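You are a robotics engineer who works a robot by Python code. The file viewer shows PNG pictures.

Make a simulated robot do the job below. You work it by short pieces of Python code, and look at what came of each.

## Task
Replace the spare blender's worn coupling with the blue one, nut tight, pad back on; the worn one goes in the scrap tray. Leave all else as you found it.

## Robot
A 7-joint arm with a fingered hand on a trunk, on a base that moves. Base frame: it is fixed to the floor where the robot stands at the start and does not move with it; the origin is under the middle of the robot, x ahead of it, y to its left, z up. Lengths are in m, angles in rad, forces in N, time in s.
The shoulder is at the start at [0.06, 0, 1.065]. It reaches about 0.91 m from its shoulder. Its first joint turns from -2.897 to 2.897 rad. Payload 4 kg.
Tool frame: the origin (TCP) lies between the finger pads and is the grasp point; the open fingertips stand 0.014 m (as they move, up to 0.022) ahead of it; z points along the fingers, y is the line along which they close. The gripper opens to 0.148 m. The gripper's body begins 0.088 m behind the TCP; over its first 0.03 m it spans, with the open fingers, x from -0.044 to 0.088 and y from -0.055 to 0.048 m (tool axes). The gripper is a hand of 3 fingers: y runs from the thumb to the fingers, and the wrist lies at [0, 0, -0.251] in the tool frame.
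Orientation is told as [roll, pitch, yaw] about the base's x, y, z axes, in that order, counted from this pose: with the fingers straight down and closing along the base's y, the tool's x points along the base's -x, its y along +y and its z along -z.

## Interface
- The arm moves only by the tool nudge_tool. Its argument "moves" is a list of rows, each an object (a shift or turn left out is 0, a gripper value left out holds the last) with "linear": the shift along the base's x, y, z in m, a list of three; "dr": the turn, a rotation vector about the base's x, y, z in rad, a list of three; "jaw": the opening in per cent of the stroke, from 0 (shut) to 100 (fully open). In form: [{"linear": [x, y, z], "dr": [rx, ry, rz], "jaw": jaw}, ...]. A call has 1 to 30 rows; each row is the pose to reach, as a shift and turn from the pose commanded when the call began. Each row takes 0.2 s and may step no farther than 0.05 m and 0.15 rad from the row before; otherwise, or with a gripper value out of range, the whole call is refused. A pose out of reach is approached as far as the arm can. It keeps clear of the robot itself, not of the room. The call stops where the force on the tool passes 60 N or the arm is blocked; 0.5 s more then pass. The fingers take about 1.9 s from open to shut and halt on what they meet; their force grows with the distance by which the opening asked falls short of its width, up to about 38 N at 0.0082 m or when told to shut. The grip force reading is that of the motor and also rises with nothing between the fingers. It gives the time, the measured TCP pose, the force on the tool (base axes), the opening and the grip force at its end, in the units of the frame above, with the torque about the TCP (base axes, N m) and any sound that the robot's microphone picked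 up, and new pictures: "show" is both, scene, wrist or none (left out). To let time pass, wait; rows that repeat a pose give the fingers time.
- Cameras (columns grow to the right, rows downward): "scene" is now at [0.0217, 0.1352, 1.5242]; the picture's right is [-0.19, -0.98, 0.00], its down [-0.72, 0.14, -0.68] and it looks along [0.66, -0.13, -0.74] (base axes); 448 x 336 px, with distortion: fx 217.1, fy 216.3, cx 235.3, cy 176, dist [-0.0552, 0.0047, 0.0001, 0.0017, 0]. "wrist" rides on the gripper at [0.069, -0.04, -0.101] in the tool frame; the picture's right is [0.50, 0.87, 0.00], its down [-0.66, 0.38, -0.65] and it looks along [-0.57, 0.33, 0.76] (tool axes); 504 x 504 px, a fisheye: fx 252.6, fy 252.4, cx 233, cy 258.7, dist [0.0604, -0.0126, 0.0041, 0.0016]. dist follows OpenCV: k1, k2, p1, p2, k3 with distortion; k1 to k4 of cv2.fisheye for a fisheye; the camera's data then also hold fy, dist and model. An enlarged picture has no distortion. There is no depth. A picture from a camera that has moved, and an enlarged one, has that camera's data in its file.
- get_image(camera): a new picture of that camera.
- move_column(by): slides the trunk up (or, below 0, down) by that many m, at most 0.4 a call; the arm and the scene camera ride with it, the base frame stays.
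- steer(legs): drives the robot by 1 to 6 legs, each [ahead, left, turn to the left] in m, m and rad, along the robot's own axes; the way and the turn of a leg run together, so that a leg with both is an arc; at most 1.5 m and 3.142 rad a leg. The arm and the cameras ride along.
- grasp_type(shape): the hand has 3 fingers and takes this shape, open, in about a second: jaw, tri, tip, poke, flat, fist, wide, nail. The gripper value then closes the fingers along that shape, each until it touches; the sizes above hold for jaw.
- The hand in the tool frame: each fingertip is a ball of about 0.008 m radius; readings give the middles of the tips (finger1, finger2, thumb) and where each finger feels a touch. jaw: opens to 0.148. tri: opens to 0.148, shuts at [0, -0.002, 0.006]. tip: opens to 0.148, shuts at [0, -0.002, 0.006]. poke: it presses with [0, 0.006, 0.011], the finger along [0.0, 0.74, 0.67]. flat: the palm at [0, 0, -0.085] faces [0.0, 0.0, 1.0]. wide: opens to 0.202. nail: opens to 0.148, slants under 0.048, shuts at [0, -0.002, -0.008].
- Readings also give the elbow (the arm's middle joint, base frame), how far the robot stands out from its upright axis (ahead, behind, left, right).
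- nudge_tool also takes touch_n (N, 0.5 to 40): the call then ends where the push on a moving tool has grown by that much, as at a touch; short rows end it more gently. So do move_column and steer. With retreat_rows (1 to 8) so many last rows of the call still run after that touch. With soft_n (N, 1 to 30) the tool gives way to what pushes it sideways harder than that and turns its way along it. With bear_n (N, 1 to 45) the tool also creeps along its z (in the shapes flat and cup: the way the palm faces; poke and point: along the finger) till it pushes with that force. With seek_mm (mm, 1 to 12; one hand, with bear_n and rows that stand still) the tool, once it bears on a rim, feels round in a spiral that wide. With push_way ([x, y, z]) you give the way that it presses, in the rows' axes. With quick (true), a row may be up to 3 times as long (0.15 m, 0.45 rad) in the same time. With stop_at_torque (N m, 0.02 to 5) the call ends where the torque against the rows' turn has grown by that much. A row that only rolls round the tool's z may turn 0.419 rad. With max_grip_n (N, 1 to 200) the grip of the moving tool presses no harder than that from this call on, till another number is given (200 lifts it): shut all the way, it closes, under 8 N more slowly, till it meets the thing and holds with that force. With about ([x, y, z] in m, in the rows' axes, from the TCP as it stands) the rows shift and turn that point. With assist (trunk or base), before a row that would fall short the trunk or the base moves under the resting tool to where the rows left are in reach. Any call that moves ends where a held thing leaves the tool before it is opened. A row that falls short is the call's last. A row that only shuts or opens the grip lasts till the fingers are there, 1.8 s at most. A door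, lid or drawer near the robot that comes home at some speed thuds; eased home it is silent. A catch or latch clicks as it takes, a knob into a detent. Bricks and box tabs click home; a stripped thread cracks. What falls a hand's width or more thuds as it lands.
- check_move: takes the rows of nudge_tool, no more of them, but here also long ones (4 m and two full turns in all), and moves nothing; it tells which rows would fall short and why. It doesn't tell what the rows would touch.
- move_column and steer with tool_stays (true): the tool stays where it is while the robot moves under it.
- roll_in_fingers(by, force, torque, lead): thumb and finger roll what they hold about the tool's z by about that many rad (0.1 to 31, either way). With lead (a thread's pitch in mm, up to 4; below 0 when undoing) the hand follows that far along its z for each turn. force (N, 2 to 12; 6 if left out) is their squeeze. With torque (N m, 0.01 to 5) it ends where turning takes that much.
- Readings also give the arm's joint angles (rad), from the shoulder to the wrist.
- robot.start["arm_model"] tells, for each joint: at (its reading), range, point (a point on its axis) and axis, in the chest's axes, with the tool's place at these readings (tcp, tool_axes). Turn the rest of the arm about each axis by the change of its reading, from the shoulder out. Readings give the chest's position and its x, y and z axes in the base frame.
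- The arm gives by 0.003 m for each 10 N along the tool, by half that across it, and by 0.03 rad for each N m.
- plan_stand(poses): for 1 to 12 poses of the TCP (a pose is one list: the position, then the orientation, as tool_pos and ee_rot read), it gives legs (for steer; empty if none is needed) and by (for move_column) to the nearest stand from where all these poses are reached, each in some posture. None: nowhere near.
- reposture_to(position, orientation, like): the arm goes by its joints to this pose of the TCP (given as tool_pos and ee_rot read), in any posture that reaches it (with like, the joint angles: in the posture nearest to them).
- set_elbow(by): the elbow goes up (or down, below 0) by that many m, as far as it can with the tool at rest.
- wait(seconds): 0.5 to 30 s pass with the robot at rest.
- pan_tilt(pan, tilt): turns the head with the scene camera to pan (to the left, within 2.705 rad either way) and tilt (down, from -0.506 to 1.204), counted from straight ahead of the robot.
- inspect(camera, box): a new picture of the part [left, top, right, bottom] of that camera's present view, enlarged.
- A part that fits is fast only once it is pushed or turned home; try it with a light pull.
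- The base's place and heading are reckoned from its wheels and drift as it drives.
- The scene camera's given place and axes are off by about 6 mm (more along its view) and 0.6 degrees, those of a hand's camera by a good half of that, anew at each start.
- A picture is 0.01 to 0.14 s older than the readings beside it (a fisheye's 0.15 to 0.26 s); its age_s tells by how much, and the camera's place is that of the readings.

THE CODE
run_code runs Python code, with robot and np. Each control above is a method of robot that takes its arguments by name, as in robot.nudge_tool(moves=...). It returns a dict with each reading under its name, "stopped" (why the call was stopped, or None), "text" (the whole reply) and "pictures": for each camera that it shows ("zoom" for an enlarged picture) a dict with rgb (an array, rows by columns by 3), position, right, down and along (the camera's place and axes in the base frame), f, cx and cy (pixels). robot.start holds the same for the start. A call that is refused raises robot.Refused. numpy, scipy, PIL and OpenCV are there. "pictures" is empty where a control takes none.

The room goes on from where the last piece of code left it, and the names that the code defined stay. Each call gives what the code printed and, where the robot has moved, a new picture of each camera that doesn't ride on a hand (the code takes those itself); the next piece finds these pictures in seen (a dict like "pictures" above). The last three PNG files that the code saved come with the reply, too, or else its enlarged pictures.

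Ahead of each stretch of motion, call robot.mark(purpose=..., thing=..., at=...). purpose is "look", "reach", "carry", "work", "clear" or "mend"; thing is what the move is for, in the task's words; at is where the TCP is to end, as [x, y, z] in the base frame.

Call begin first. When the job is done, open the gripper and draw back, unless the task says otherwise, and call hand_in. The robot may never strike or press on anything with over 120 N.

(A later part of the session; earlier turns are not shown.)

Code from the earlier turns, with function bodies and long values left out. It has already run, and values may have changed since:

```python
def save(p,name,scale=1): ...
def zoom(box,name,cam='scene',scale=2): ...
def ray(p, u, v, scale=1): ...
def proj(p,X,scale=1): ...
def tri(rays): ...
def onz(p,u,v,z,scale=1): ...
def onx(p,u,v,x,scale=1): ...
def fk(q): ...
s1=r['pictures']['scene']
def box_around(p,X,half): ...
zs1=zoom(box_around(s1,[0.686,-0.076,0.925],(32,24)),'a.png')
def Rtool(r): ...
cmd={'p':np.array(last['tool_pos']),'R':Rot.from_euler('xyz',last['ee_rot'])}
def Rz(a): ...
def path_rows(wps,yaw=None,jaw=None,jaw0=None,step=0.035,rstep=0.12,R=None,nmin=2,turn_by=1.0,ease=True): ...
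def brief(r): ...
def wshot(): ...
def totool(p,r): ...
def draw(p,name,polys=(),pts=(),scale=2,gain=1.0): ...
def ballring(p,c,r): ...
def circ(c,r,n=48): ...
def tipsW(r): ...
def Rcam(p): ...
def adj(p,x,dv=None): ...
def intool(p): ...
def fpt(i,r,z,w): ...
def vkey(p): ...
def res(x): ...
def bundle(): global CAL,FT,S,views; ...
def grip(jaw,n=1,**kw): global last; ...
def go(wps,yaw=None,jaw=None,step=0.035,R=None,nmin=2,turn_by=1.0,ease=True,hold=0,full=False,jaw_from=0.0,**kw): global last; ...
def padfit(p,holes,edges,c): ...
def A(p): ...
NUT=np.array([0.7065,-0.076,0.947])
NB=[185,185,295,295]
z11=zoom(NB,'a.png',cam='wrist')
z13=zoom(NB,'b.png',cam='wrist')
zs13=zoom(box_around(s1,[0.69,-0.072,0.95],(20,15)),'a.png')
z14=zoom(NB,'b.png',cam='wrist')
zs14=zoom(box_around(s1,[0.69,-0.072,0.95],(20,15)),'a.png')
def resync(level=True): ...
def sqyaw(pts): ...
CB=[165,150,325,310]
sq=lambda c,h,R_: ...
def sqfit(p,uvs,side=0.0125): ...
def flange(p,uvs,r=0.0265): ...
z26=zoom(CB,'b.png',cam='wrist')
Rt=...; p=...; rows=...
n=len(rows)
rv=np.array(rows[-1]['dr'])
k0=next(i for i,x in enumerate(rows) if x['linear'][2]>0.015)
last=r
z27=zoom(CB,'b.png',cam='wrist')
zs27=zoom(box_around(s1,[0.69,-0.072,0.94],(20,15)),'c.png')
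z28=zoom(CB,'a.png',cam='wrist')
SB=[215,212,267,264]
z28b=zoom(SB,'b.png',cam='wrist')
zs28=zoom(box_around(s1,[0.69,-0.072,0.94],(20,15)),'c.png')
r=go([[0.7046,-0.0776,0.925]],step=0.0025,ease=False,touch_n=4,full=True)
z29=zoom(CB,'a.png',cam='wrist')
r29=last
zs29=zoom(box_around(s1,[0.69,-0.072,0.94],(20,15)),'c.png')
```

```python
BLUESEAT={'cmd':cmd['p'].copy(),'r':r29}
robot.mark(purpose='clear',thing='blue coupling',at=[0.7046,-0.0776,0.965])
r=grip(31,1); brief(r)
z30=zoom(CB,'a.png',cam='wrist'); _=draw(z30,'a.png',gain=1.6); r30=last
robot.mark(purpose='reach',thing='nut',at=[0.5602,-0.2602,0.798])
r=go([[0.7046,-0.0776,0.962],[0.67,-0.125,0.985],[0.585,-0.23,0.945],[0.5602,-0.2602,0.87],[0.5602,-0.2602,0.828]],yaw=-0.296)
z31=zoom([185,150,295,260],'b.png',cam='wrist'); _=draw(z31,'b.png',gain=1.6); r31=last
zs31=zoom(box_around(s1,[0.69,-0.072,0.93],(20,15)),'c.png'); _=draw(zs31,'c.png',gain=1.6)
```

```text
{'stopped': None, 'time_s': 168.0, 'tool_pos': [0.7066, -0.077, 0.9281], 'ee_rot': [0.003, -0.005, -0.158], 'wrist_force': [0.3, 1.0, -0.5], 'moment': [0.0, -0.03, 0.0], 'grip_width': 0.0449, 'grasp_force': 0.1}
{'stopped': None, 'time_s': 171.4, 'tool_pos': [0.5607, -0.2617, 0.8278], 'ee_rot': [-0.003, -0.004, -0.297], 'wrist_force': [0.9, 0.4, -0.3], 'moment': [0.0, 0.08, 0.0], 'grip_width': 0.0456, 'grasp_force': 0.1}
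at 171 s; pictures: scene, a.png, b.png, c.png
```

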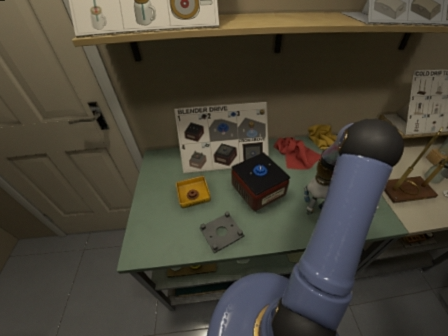

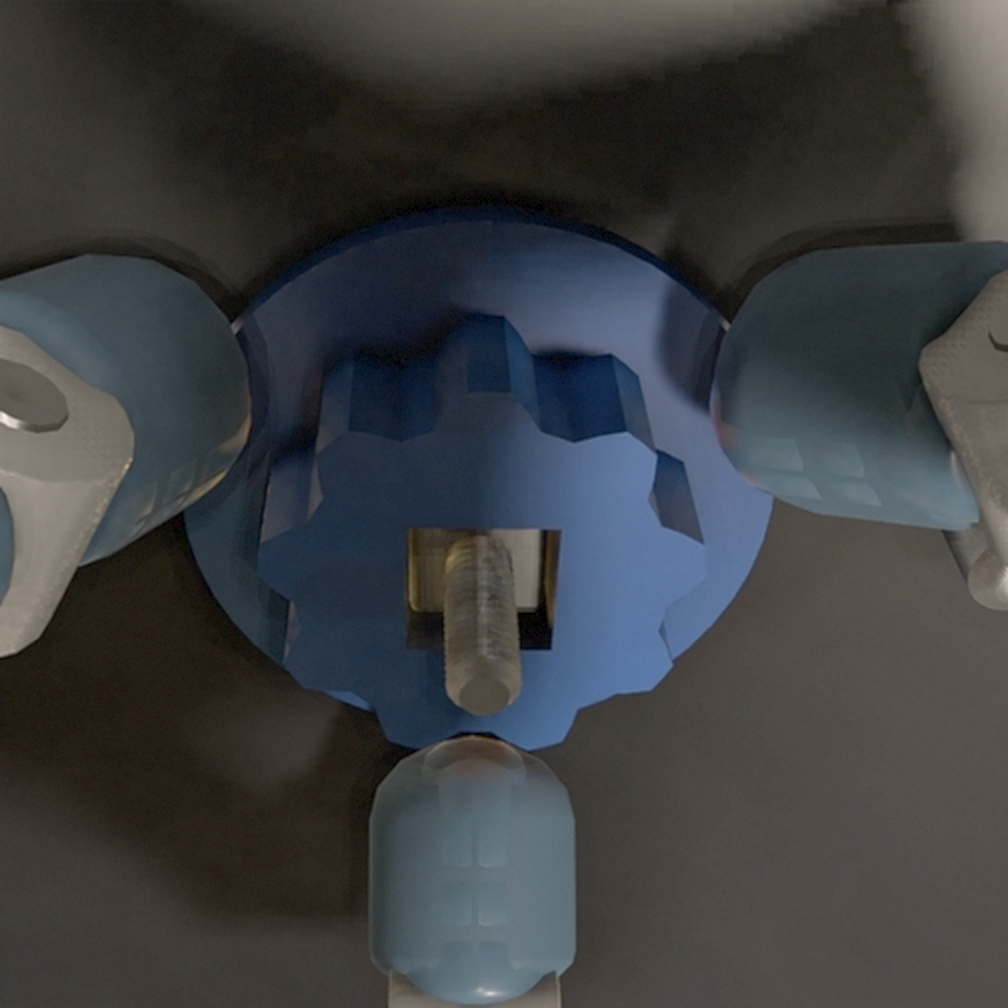

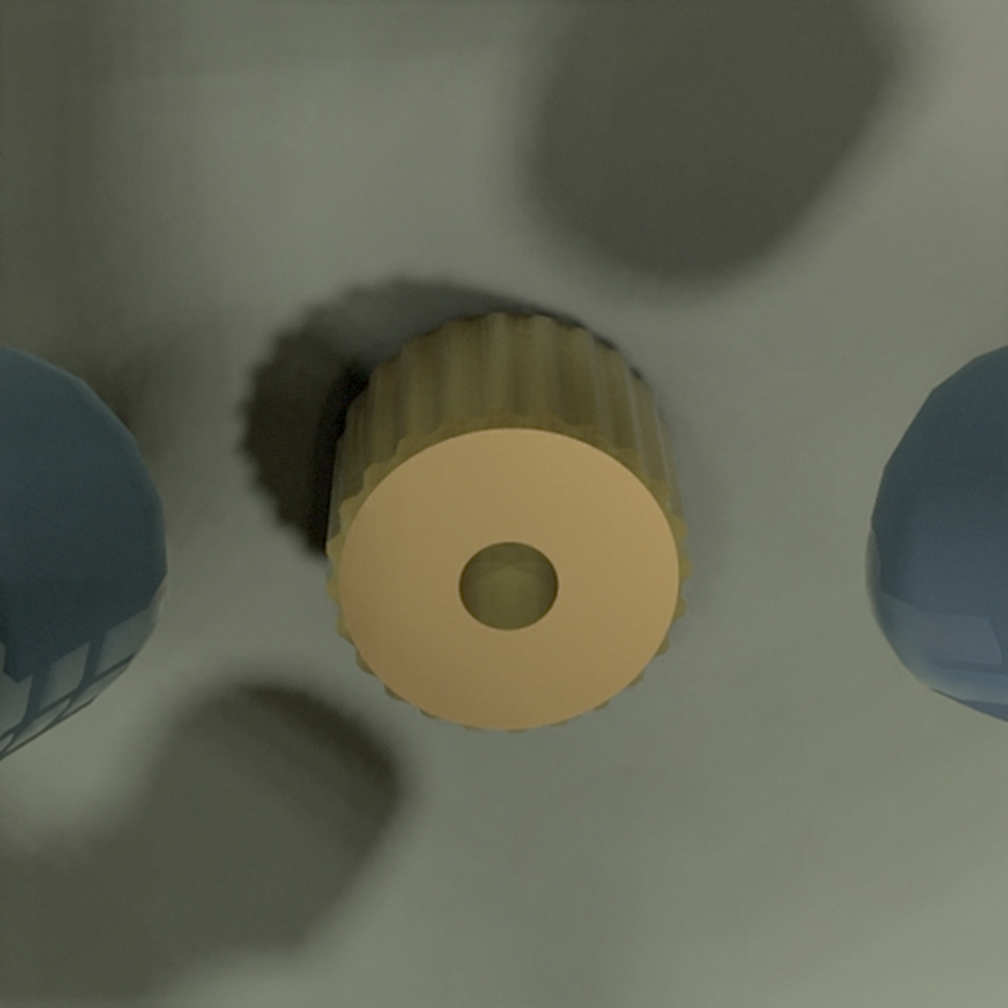

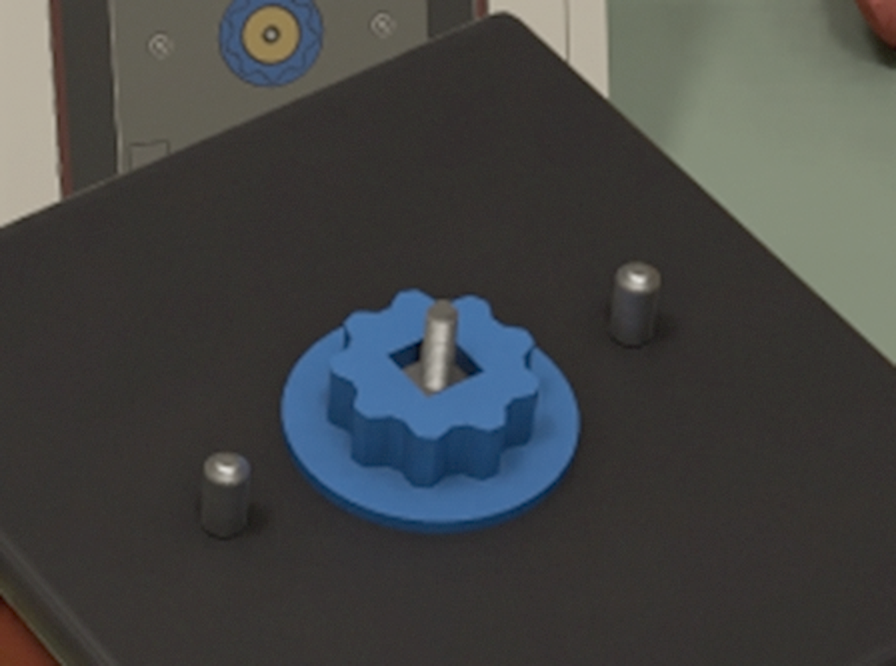

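```python
qn=A(intool(z31)); print(onz(qn,509,586,0.029,2),np.linalg.norm(onz(qn,339,582,0.029,2)-onz(qn,679,580,0.029,2))/2)
robot.mark(purpose='reach',thing='nut',at=[0.5602,-0.2597,0.7985])
r=go([[0.5602,-0.2597,0.7988]],step=0.01,jaw=25)
z32=zoom(NB,'a.png',cam='wrist'); _=draw(z32,'a.png',gain=1.6); r32=last
r=grip(0,2,max_grip_n=9); print(r['text'])
z33=zoom(NB,'b.png',cam='wrist'); _=draw(z33,'b.png',gain=1.6); r33=last
```

```text
[-0.0009  0.0013  0.029 ] 0.011467825241593945
{'stopped': None, 'time_s': 172.5, 'tool_pos': [0.5616, -0.2603, 0.7987], 'ee_rot': [-0.003, -0.004, -0.297], 'wrist_force': [-0.2, 0.5, 0.3], 'moment': [-0.02, -0.03, 0.0], 'grip_width': 0.0367, 'grasp_force': 0.1}
time_s: 173.9
tool_pos: [0.5613, -0.2606, 0.7979]
ee_rot: [-0.003, -0.004, -0.297]
wrist_force: [-0.4, -0.8, -0.8]
mean force: [0.35, -0.1, 0.14]
moment: [-0.01, 0.0, 0.02]
grip_width: 0.0208
grasp_force: 9.1
shape: tip
fingertips: [[0.0161, 0.0096, 0.0059], [-0.0164, 0.0095, 0.0056], [-0.0001, -0.0171, 0.0051]]
touch: [[0.0098, 0.0068, 0.0063], [-0.0099, 0.0064, 0.0057], [-0.0003, -0.011, 0.0051]]
joint angles: [0.644, 0.747, 0.086, 1.768, -0.103, 0.628, -1.77]
elbow: [0.3705, -0.1484, 1.2875]
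joints allow a turn about the tool's z of: [5.76, -1.92]
trunk travel left (down, up): [-0.501, 0.089]
robot x, y, heading: [0.1038, 0.0004, -0.002]
stands out: [0.519, 0.318, 0.324, 0.323]
chest position: [0.1013, 0.0008, 1.0664]
chest axes: [[1.0, 0.0028, -0.0001], [-0.0028, 1.0, 0.0], [0.0001, 0.0, 1.0]]
head pan, tilt: [-0.19, 0.827]
at 174 s; pictures: scene, a.png, b.png
```

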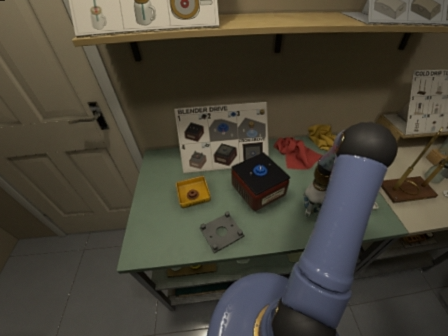

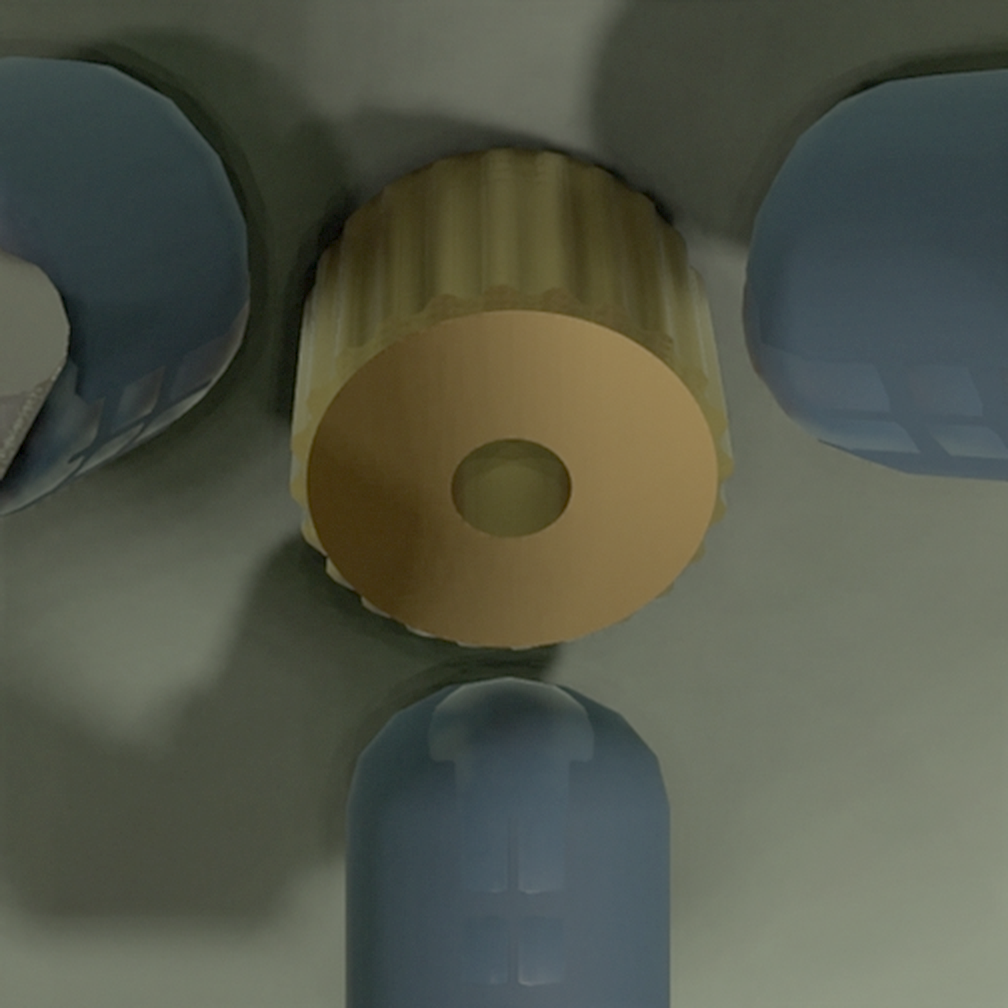

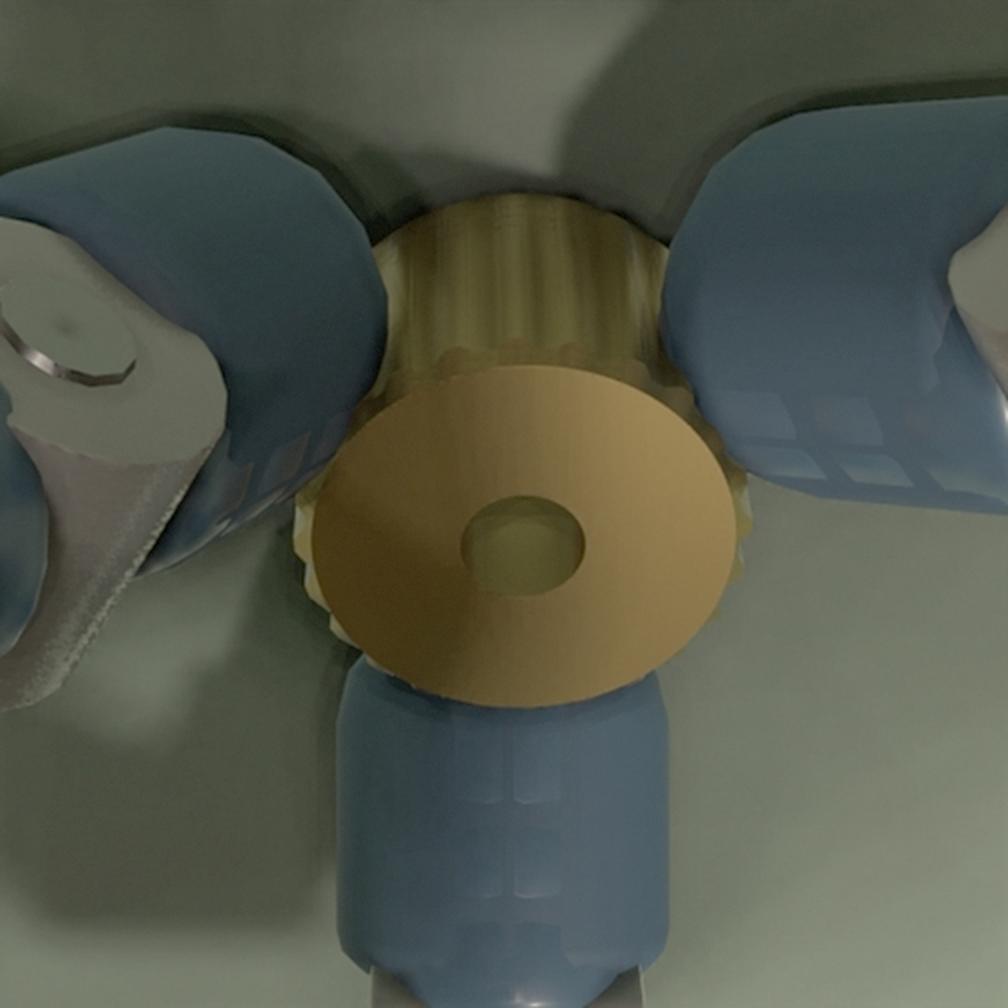

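```python
robot.mark(purpose='carry',thing='nut',at=[0.7045,-0.0775,0.952])
r=go([[0.5602,-0.2597,0.85],[0.58,-0.235,0.945],[0.66,-0.135,0.995],[0.7045,-0.080,0.985],[0.7045,-0.0775,0.968]],yaw=-0.158,full=True)
z34=zoom([185,160,295,280],'b.png',cam='wrist'); _=draw(z34,'b.png',gain=1.8); r34=last
zs34=zoom(box_around(s1,[0.69,-0.072,0.95],(16,12)),'c.png'); _=draw(zs34,'c.png',gain=1.8)
```

```text
time_s: 177.4
tool_pos: [0.7054, -0.0778, 0.9694]
ee_rot: [-0.004, -0.005, -0.162]
wrist_force: [0.0, -0.5, 0.0]
moment: [0.01, 0.03, 0.01]
grip_width: 0.0208
grasp_force: 9.0
shape: tip
fingertips: [[0.0161, 0.0096, 0.0059], [-0.0164, 0.0095, 0.0056], [-0.0001, -0.0171, 0.0051]]
touch: [[0.0097, 0.0078, 0.005], [-0.0102, 0.0066, 0.0059], [0.0001, -0.0112, 0.0048]]
joint angles: [0.274, 0.665, 0.211, 1.311, -0.145, 1.175, -1.457]
elbow: [0.3906, -0.054, 1.3102]
joints allow a turn about the tool's z of: [5.061, -1.92]
trunk travel left (down, up): [-0.501, 0.089]
robot x, y, heading: [0.1038, 0.0004, -0.002]
stands out: [0.662, 0.318, 0.324, 0.261]
chest position: [0.1012, 0.0009, 1.0664]
chest axes: [[1.0, 0.0028, -0.0001], [-0.0028, 1.0, 0.0], [0.0001, 0.0, 1.0]]
head pan, tilt: [-0.19, 0.827]
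at 177 s; pictures: scene, b.png, c.png
```

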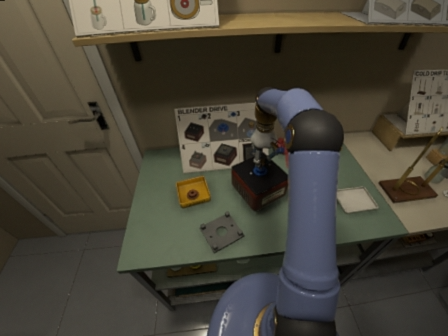

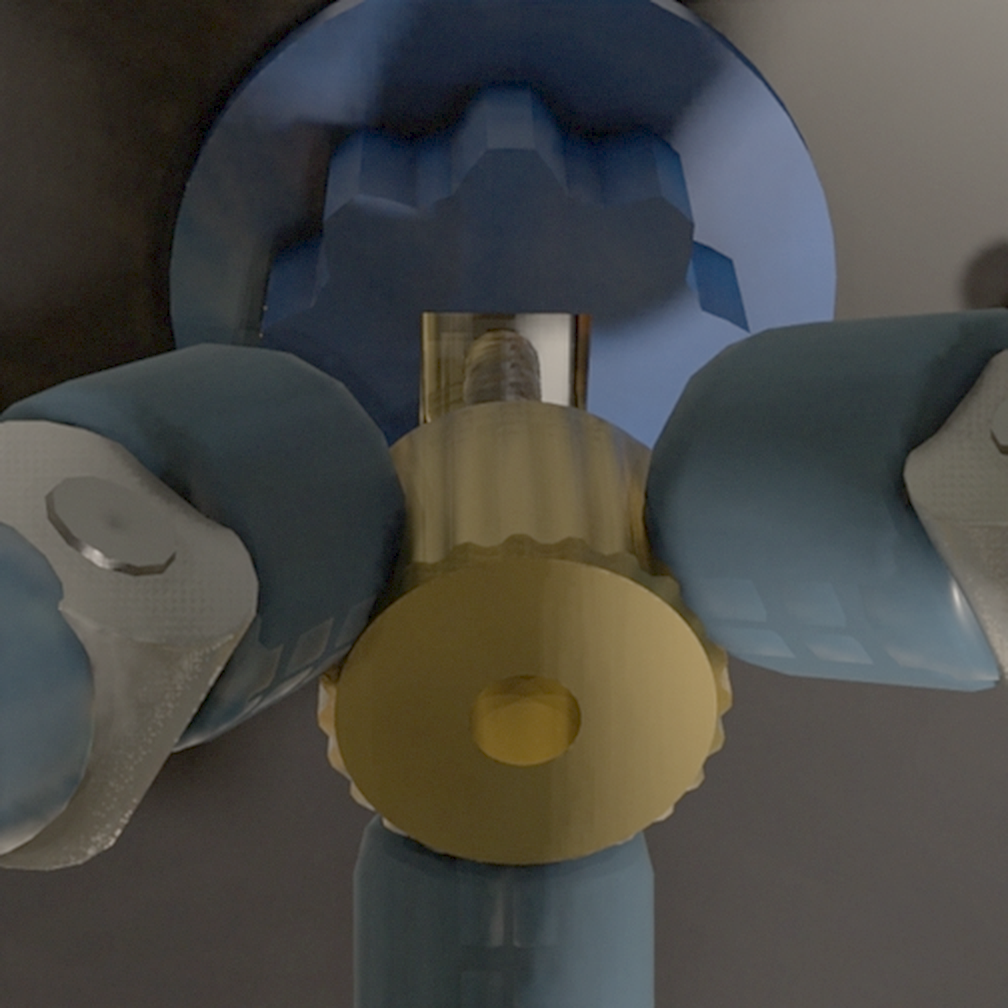

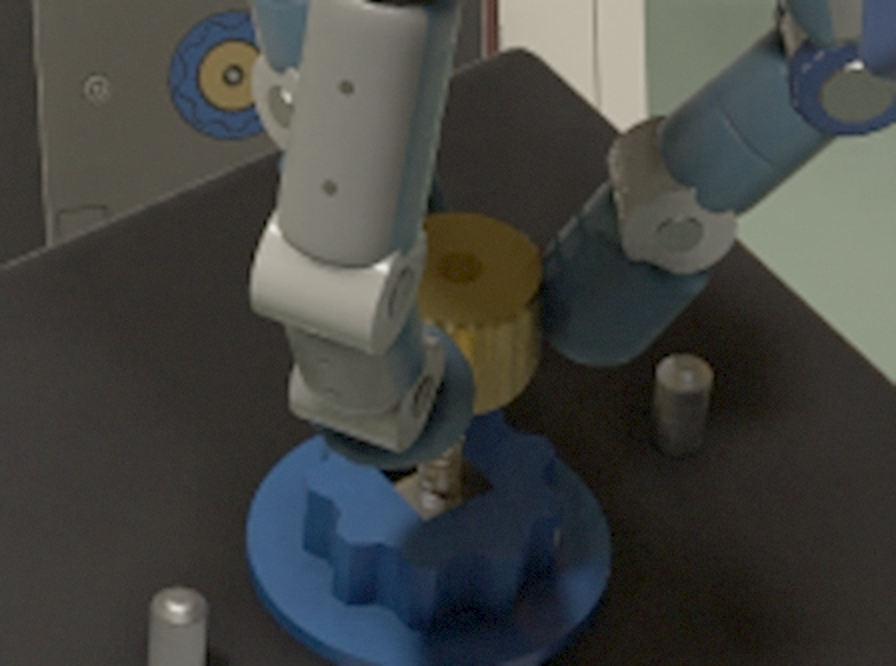

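```python
q=A(intool(z34))
print('blue seat',sqfit(z30,[(406,528),(561,530),(551,649),(407,649)]), r30['tool_pos'])
inpl=np.array([-0.866,0.5,0]); lat=np.array([0.5,0.866,0])
for z in (0.037,0.038,0.039,0.040):
    a,b=onz(q,421,312,z,2),onz(q,590,314,z,2); c_=(a+b)/2+inpl*0.00625; print('coupling',z,np.linalg.norm(a-b),'in',c_@inpl,'lat',c_@lat)
s=onz(q,503,385,0.040,2); print('stud lat',s@lat)
for z in (-0.003,-0.002,-0.001,0):
    c_=onz(q,526,721,z,2); b=onz(q,524,402,z+0.017,2)+inpl*0.0123; print('nut',z,np.linalg.norm(onz(q,336,718,z,2)-onz(q,717,716,z,2))/2,'top in',c_@inpl,'lat',c_@lat,'bottom in',b@inpl,b@lat)
# same measure when the nut sat on the stud earlier
for nm,p,uv,ub in [('z13',z13,(532,511),(530,162)),('z11',z11,(501,473),(500,129)),('z14',z14,(519,526),(517,176))]:
    q_=A(intool(p)); z=-0.0015; c_=onz(q_,*uv,z,2); b=onz(q_,*ub,z+0.017,2)+inpl*0.0123; print(nm,c_@inpl,c_@lat,b@inpl,b@lat)
# scene: nut hole versus the stud's axis
sb=onz(zs31,436,381,0.9255,2); st=onz(zs31,443,310,0.9435,2); print('scene stud',sb,st)
print('scene nut seated',onz(zs1,433,290,0.947,2),'now',[onz(zs34,461,266,z,2) for z in (0.969,0.970,0.971)])
```

```text
blue seat (array([-0.0003,  0.0009, -0.0011, -0.5164]), array([ 0.5,  0.5, -0.2, -0.7,  0. ,  0.4, -0.3, -0.2])) [0.7066, -0.077, 0.9281]
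coupling 0.037 0.012383122215127877 in 0.0006485426020806024 lat 0.00041981028477692666
coupling 0.038 0.012473783928360415 in 0.001137643415310677 lat 0.00045360550020769335
coupling 0.039 0.012564445641592951 in 0.0016267442285407515 lat 0.0004874007156384601
coupling 0.04 0.012655107354825489 in 0.0021158450417708232 lat 0.0005211959310692286
stud lat 0.0004415157350990425
nut -0.003 0.011486435345464981 top in 0.0013873886023964177 lat 0.0008162281447042982 bottom in 0.0014784961789315117 0.0009196847521670504
nut -0.002 0.011605359759369832 top in 0.002151400884452416 lat 0.0008681235629321819 bottom in 0.002020680449905002 0.0009647239962833381
nut -0.001 0.01172428417327468 top in 0.002915413166508415 lat 0.0009200189811600811 bottom in 0.0025628647208785055 0.0010097632403996343
nut 0 0.011843208587179526 top in 0.0036794254485644135 lat 0.0009719143993879649 bottom in 0.003105048991851996 0.001054802484515922
z13 -0.0003008581681627607 0.0009664307200198986 -2.62980240070932e-05 0.001092918847725879
z11 -0.002831437324974752 -0.0007675738894519608 -0.0020655205854733087 -0.0006456331209333403
z14 0.0007152690937354273 0.0002812519077017941 0.0008501133220392518 0.0003744290634145391
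scene stud [ 0.6822 -0.0698  0.9255] [ 0.6818 -0.0694  0.9435]
scene nut seated [ 0.6831 -0.0697  0.947 ] now [array([ 0.6848, -0.0704,  0.969 ]), array([ 0.6838, -0.07  ,  0.97  ]), array([ 0.6828, -0.0696,  0.971 ])]
at 177 s; pictures: none, as the robot has not moved
```

```python
robot.mark(purpose='carry',thing='nut',at=[0.7047,-0.0779,0.948])
r=go([[0.7047,-0.0779,0.963],[0.7047,-0.0779,0.944]],step=0.002,ease=False,touch_n=2.5,full=True)
z35=zoom(NB,'b.png',cam='wrist'); _=draw(z35,'b.png',gain=1.8); r35=last
zs35=zoom(box_around(s1,[0.69,-0.072,0.95],(16,12)),'c.png'); _=draw(zs35,'c.png',gain=1.8)
```

```text
time_s: 179.7
tool_pos: [0.7051, -0.0784, 0.9552]
ee_rot: [-0.003, -0.006, -0.162]
wrist_force: [1.2, 1.0, 1.3]
moment: [0.02, 0.03, 0.02]
grip_width: 0.0199
grasp_force: 9.1
shape: tip
fingertips: [[0.0161, 0.0096, 0.0059], [-0.0164, 0.0095, 0.0056], [-0.0001, -0.0171, 0.0051]]
touch: [[0.0106, 0.0071, 0.0063], [-0.0107, 0.0073, 0.0059], [0.0004, -0.0106, 0.0054]]
joint angles: [0.276, 0.677, 0.209, 1.328, -0.148, 1.143, -1.457]
elbow: [0.3924, -0.0553, 1.3063]
joints allow a turn about the tool's z of: [5.061, -1.92]
trunk travel left (down, up): [-0.501, 0.089]
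robot x, y, heading: [0.1038, 0.0004, -0.002]
stands out: [0.662, 0.318, 0.324, 0.261]
chest position: [0.1014, 0.001, 1.0664]
chest axes: [[1.0, 0.0028, -0.0002], [-0.0028, 1.0, -0.0001], [0.0002, 0.0001, 1.0]]
head pan, tilt: [-0.19, 0.827]
stopped in row 9: the force on the tool changed by as much as was asked; the commanded pose now lies on the row's line, as far along as the tool got
at 180 s; pictures: scene, b.png, c.png
```

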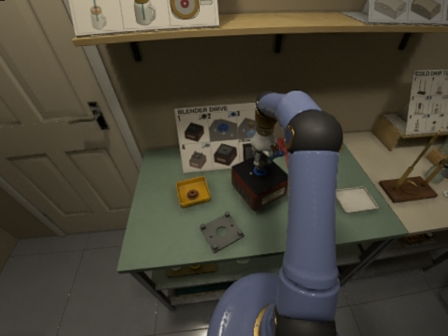

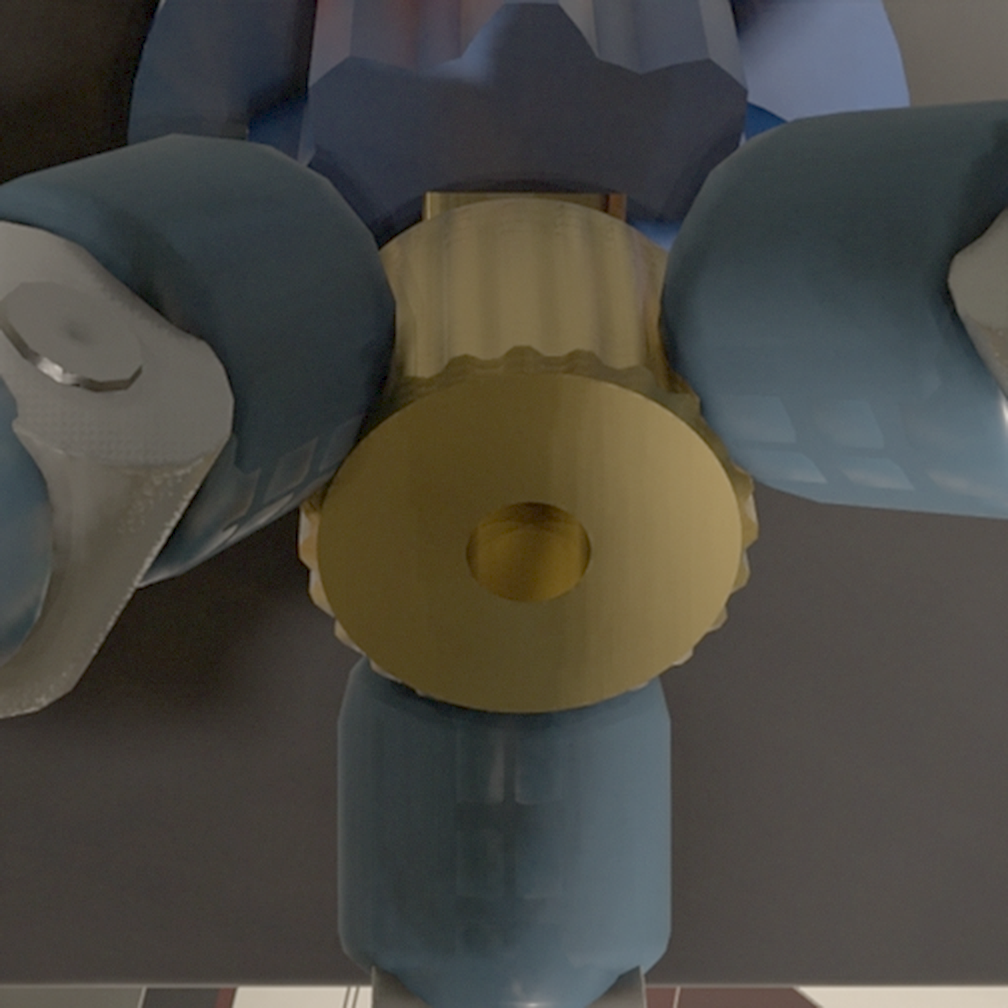

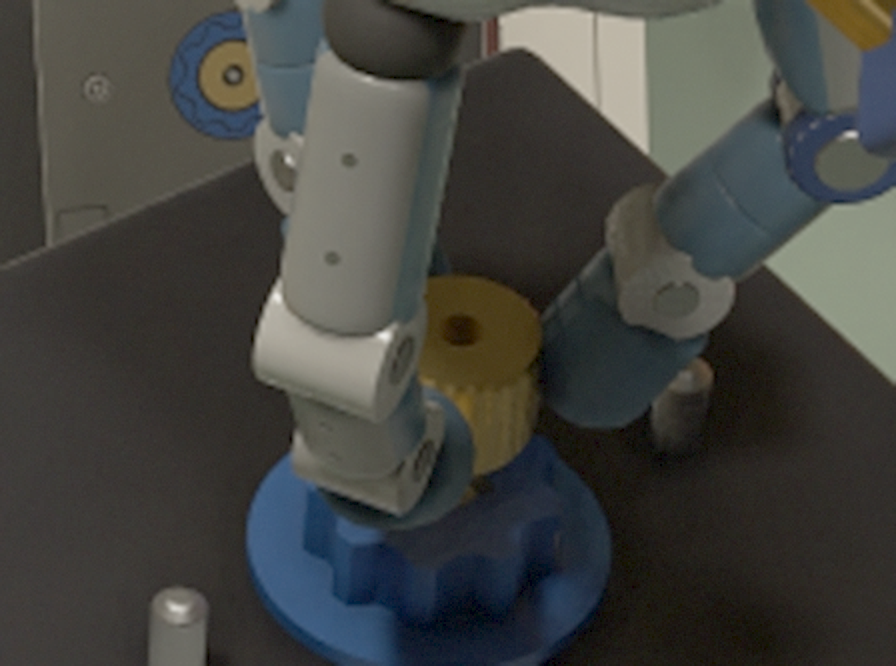

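```python
q=A(intool(z35))
for z in (0.024,0.025,0.026):
    a,b=onz(q,426,192,z,2),onz(q,625,194,z,2); c_=(a+b)/2+inpl*0.00625; print('coupling',z,np.linalg.norm(a-b),'in',c_@inpl,'lat',c_@lat)
for z in (-0.004,-0.003,-0.002):
    c_=onz(q,529,552,z,2); b=onz(q,527,197,z+0.017,2)+inpl*0.0123; print('nut',z,np.linalg.norm(onz(q,317,548,z,2)-onz(q,742,545,z,2))/2,'top in',c_@inpl,'lat',c_@lat,'bottom in',b@inpl,b@lat)
print('now',[onz(zs35,461,329,z,2) for z in (0.956,0.957,0.958,0.959)])
print('r14',[onz(zs14,445,346,z,2) for z in (0.953,0.954,0.955,0.956)])
print('r13',[onz(zs13,445,369,z,2) for z in (0.949,0.950)])
# triangulate the nut's hole with the scene camera shifted onto the seated nut
dS=NUT-onz(zs1,433,290,0.947,2)
def Sc(p): q=dict(p); q['position']=np.array(p['position'])+dS; return q
for nm,a,b in [('now',(zs35,461,329),(z35,529,552)),('hover',(zs34,461,266),(z34,526,721)),('r14',(zs14,445,346),(z14,519,526)),('r13',(zs13,445,369),(z13,532,511))]:
    print(nm,tri([ray(Sc(a[0]),*a[1:],2),ray(A(b[0]),*b[1:],2)]))
r=robot.wait(seconds=1.0); print(r['wrist_force'],r.get('mean force'),r['moment'])
```

```text
coupling 0.024 0.01225923298354474 in 0.0004586917312136284 lat 0.0012635408544433547
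coupling 0.025 0.012358428939359786 in 0.0009977048233587725 lat 0.0013077180565396415
coupling 0.026 0.01245762489517483 in 0.001536717915503923 lat 0.0013518952586359248
nut -0.004 0.011430445567657072 top in 0.0005964386480849094 lat 0.0007461543670301993 bottom in 0.0008287435659391918 0.0008659244018173506
nut -0.003 0.011550028389964353 top in 0.001360169114103586 lat 0.000797859607236195 bottom in 0.0013699724043835806 0.0009108861842155511
nut -0.002 0.01166961121227164 top in 0.0021238995801222617 lat 0.0008495648474421753 bottom in 0.0019112012428279812 0.0009558479666137448
now [array([ 0.6856, -0.0716,  0.956 ]), array([ 0.6846, -0.0713,  0.957 ]), array([ 0.6836, -0.0709,  0.958 ]), array([ 0.6827, -0.0705,  0.959 ])]
r14 [array([ 0.685 , -0.0697,  0.953 ]), array([ 0.684 , -0.0694,  0.954 ]), array([ 0.683, -0.069,  0.955]), array([ 0.6821, -0.0687,  0.956 ])]
r13 [array([ 0.6835, -0.0696,  0.949 ]), array([ 0.6826, -0.0692,  0.95  ])]
now (array([ 0.705 , -0.0764,  0.9603]), [np.float64(0.00019052600813838737), np.float64(0.00019052600813837658)])
hover (array([ 0.7041, -0.0747,  0.9741]), [np.float64(0.0007524958743397097), np.float64(0.0007524958743397185)])
r14 (array([ 0.7065, -0.0761,  0.9542]), [np.float64(0.0007670573472899604), np.float64(0.0007670573472898175)])
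r13 (array([ 0.7061, -0.0755,  0.95  ]), [np.float64(0.00016070085127669275), np.float64(0.00016070085127661236)])
[0.0, 0.6, 1.1] [0.75, 0.94, 0.76] [0.0, 0.0, -0.04]
at 181 s; pictures: scene
```

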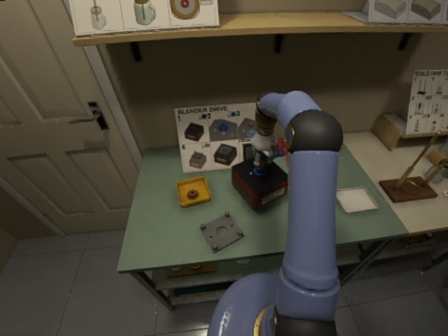

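```python
robot.mark(purpose='work',thing='nut',at=[0.7053,-0.0772,0.947])
z0=cmd['p'][2]
r=go([[0.7053,-0.0772,z0-0.0005],[0.7053,-0.0772,0.944]],step=0.0015,ease=False,touch_n=3,full=True)
z36=zoom(NB,'b.png',cam='wrist'); _=draw(z36,'b.png',gain=1.8); r36=last
zs36=zoom(box_around(s1,[0.69,-0.072,0.95],(16,12)),'c.png'); _=draw(zs36,'c.png',gain=1.8)
```

```text
time_s: 183.1
tool_pos: [0.7059, -0.0781, 0.9472]
ee_rot: [-0.003, -0.006, -0.162]
wrist_force: [0.2, -0.3, 1.5]
moment: [-0.02, 0.03, -0.02]
grip_width: 0.0197
grasp_force: 8.7
shape: tip
fingertips: [[0.0158, 0.0086, 0.0061], [-0.0155, 0.0092, 0.0055], [-0.0003, -0.0175, 0.0056]]
touch: [[0.0098, 0.0064, 0.0061], [-0.0101, 0.0065, 0.0062], [0.0003, -0.0113, 0.006]]
joint angles: [0.274, 0.689, 0.208, 1.337, -0.15, 1.124, -1.454]
elbow: [0.3989, -0.0577, 1.3043]
joints allow a turn about the tool's z of: [5.061, -1.92]
trunk travel left (down, up): [-0.501, 0.089]
robot x, y, heading: [0.1038, 0.0004, -0.002]
stands out: [0.663, 0.318, 0.324, 0.261]
chest position: [0.1012, 0.0009, 1.0664]
chest axes: [[1.0, 0.0028, 0.0], [-0.0028, 1.0, 0.0], [0.0, 0.0, 1.0]]
head pan, tilt: [-0.19, 0.827]
stopped in row 8: the force on the tool changed by as much as was asked; the commanded pose now lies on the row's line, as far along as the tool got
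at 183 s; pictures: scene, b.png, c.png
```

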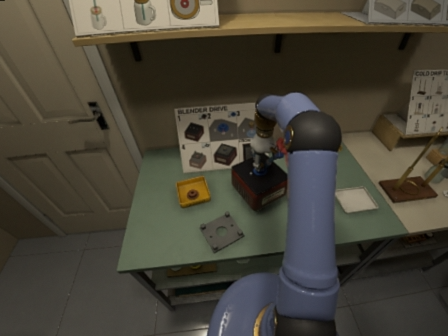

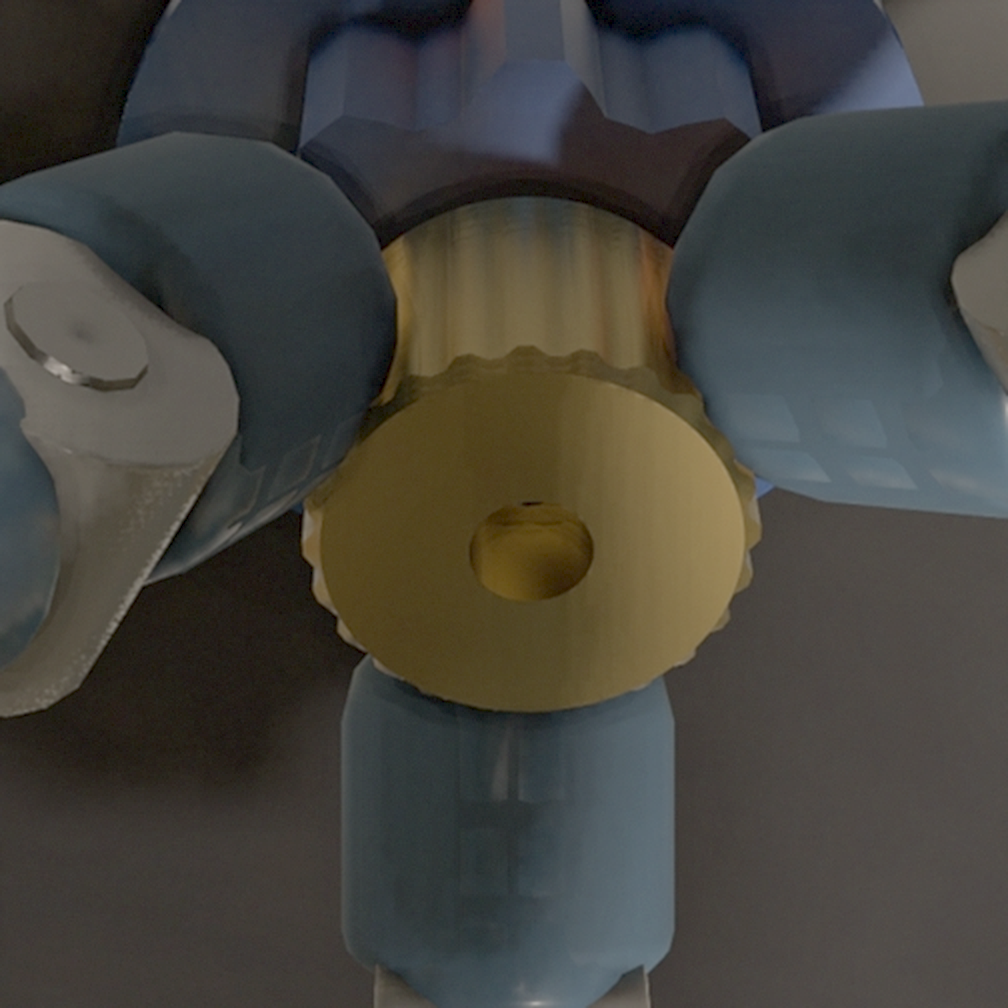

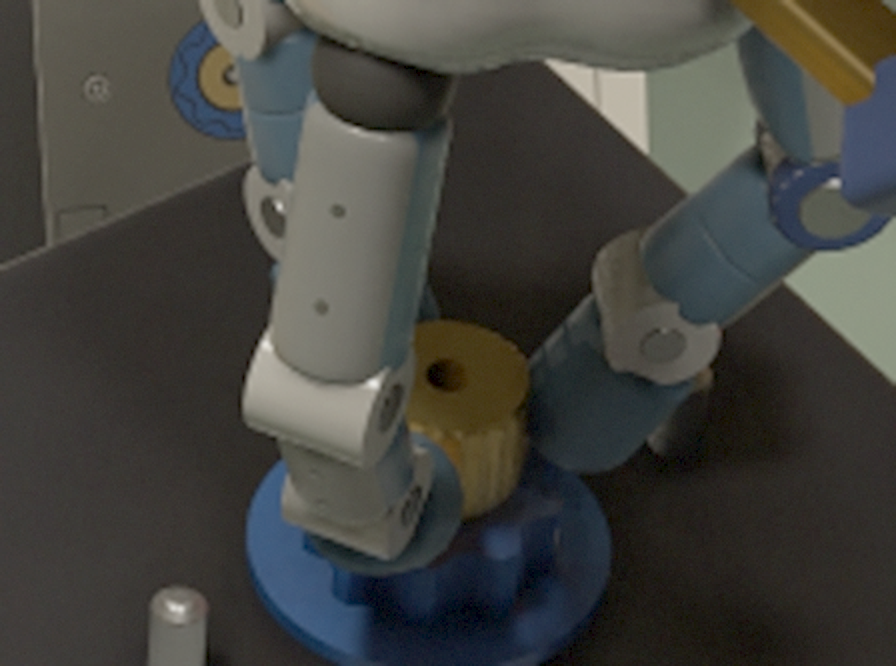

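```python
robot.mark(purpose='work',thing='nut',at=[0.7055,-0.0775,0.946])
r=robot.roll_in_fingers(by=6.28,force=6,lead=1.0,torque=0.15); last=r; print(r['text'])
z37=zoom(NB,'b.png',cam='wrist'); _=draw(z37,'b.png',gain=1.8); r37=last
zs37=zoom(box_around(s1,[0.69,-0.072,0.95],(16,12)),'c.png'); _=draw(zs37,'c.png',gain=1.8)
```

```text
time_s: 202.4
tool_pos: [0.7051, -0.0769, 0.9463]
ee_rot: [0.001, -0.005, 2.983]
wrist_force: [0.3, -0.4, -0.2]
mean force: [-0.44, -0.19, -0.64]
moment: [-0.01, -0.02, -0.01]
grip_width: 0.028
grasp_force: 0.2
shape: tip
fingertips: [[0.0188, 0.0113, 0.0058], [-0.0191, 0.0106, 0.0054], [0.0001, -0.0215, 0.0061]]
joint angles: [-0.119, 0.728, -0.431, 1.325, 0.305, 1.159, 1.393]
elbow: [0.4125, 0.0132, 1.2988]
trunk travel left (down, up): [-0.501, 0.089]
robot x, y, heading: [0.1038, 0.0004, -0.002]
stands out: [0.704, 0.318, 0.324, 0.261]
chest position: [0.1013, 0.0009, 1.0664]
chest axes: [[1.0, 0.0028, -0.0001], [-0.0028, 1.0, -0.0001], [0.0001, 0.0001, 1.0]]
head pan, tilt: [-0.19, 0.827]
fingers rolled: 6.283
strokes: 3
at 202 s; pictures: scene, b.png, c.png
```

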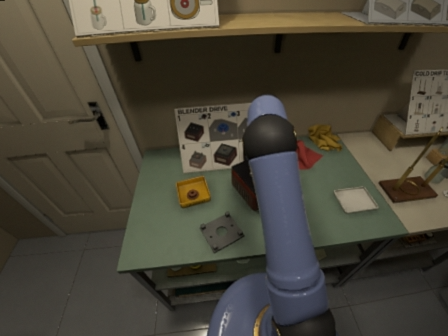

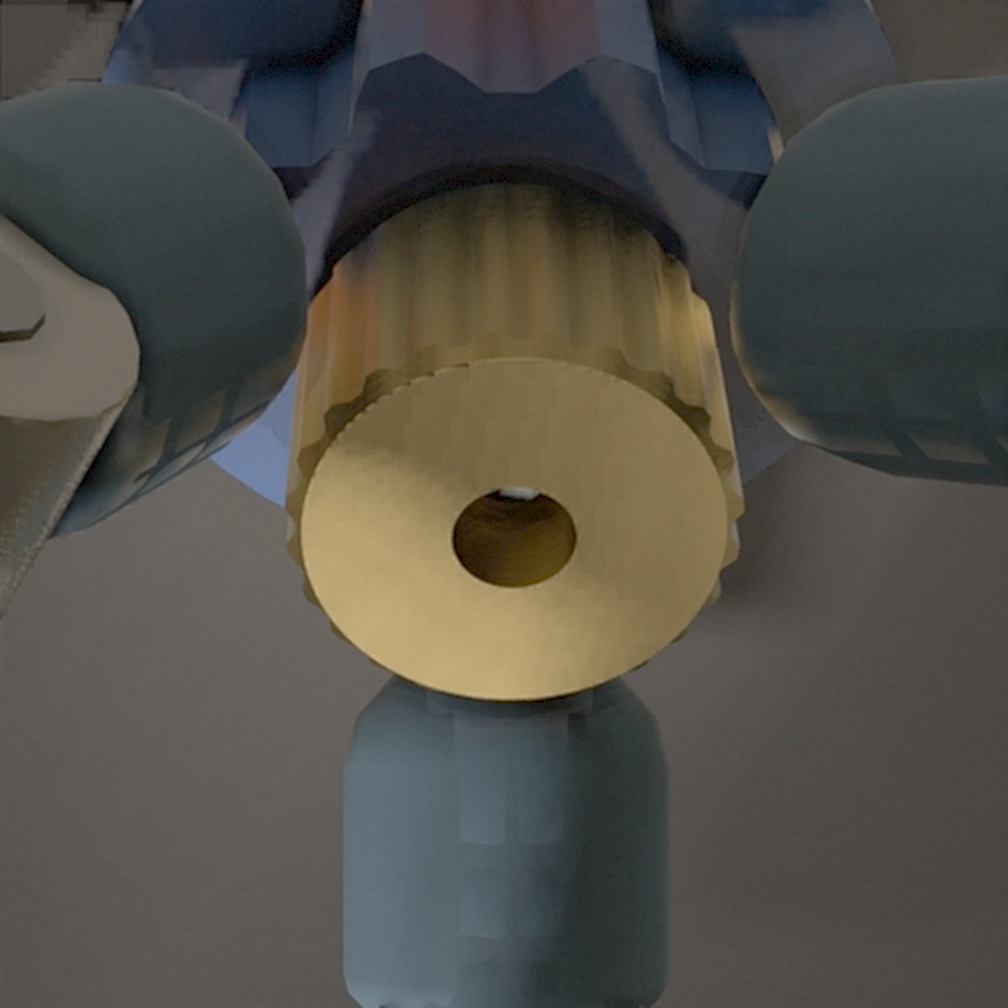

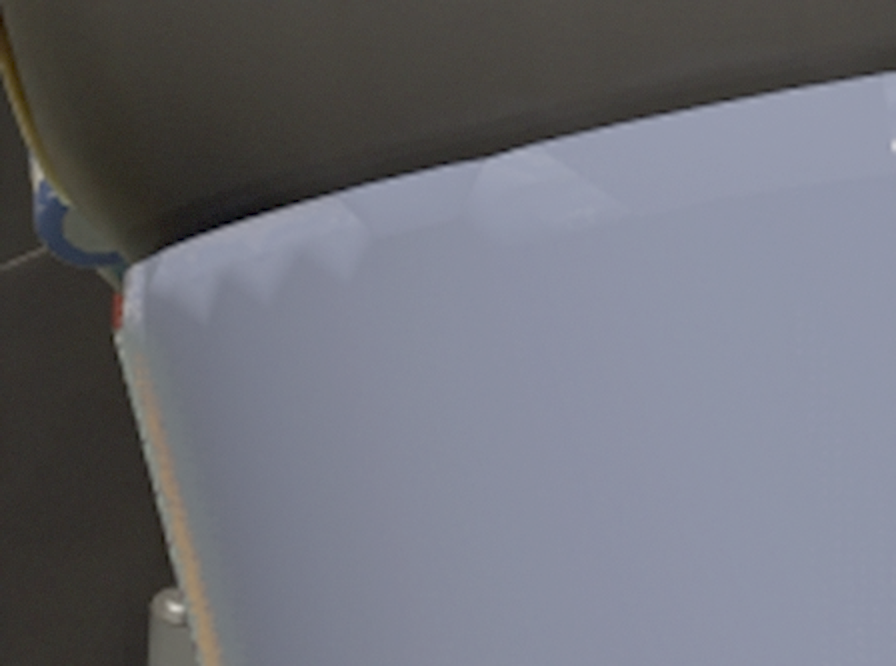

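```python
robot.mark(purpose='work',thing='nut',at=[0.7055,-0.077,0.9455])
r=robot.roll_in_fingers(by=20,force=8,lead=0.3,torque=0.15); last=r; print(r['text'])
z38=zoom(NB,'b.png',cam='wrist'); _=draw(z38,'b.png',gain=1.8); r38=last
zs38=zoom(box_around(s1,[0.69,-0.072,0.95],(16,12)),'c.png'); _=draw(zs38,'c.png',gain=1.8)
```

```text
time_s: 260.0
tool_pos: [0.7064, -0.0776, 0.9424]
ee_rot: [0.002, -0.003, 1.635]
wrist_force: [0.3, 0.5, 0.0]
mean force: [0.02, -0.38, 0.37]
moment: [0.01, -0.04, -0.02]
grip_width: 0.0295
grasp_force: 0.0
shape: tip
fingertips: [[0.019, 0.0116, 0.0061], [-0.0189, 0.0121, 0.0058], [0.0001, -0.023, 0.0056]]
joint angles: [-0.243, 0.782, -0.653, 1.332, 0.48, 1.189, 2.632]
elbow: [0.4187, 0.0407, 1.2856]
trunk travel left (down, up): [-0.501, 0.089]
robot x, y, heading: [0.1038, 0.0004, -0.002]
stands out: [0.67, 0.318, 0.324, 0.261]
chest position: [0.1013, 0.001, 1.0664]
chest axes: [[1.0, 0.0028, -0.0001], [-0.0028, 1.0, -0.0001], [0.0001, 0.0001, 1.0]]
head pan, tilt: [-0.19, 0.827]
fingers rolled: 13.788
strokes: 7
stopped: the twist at the wrist rose to the torque asked for
at 260 s; pictures: scene, b.png, c.png
```

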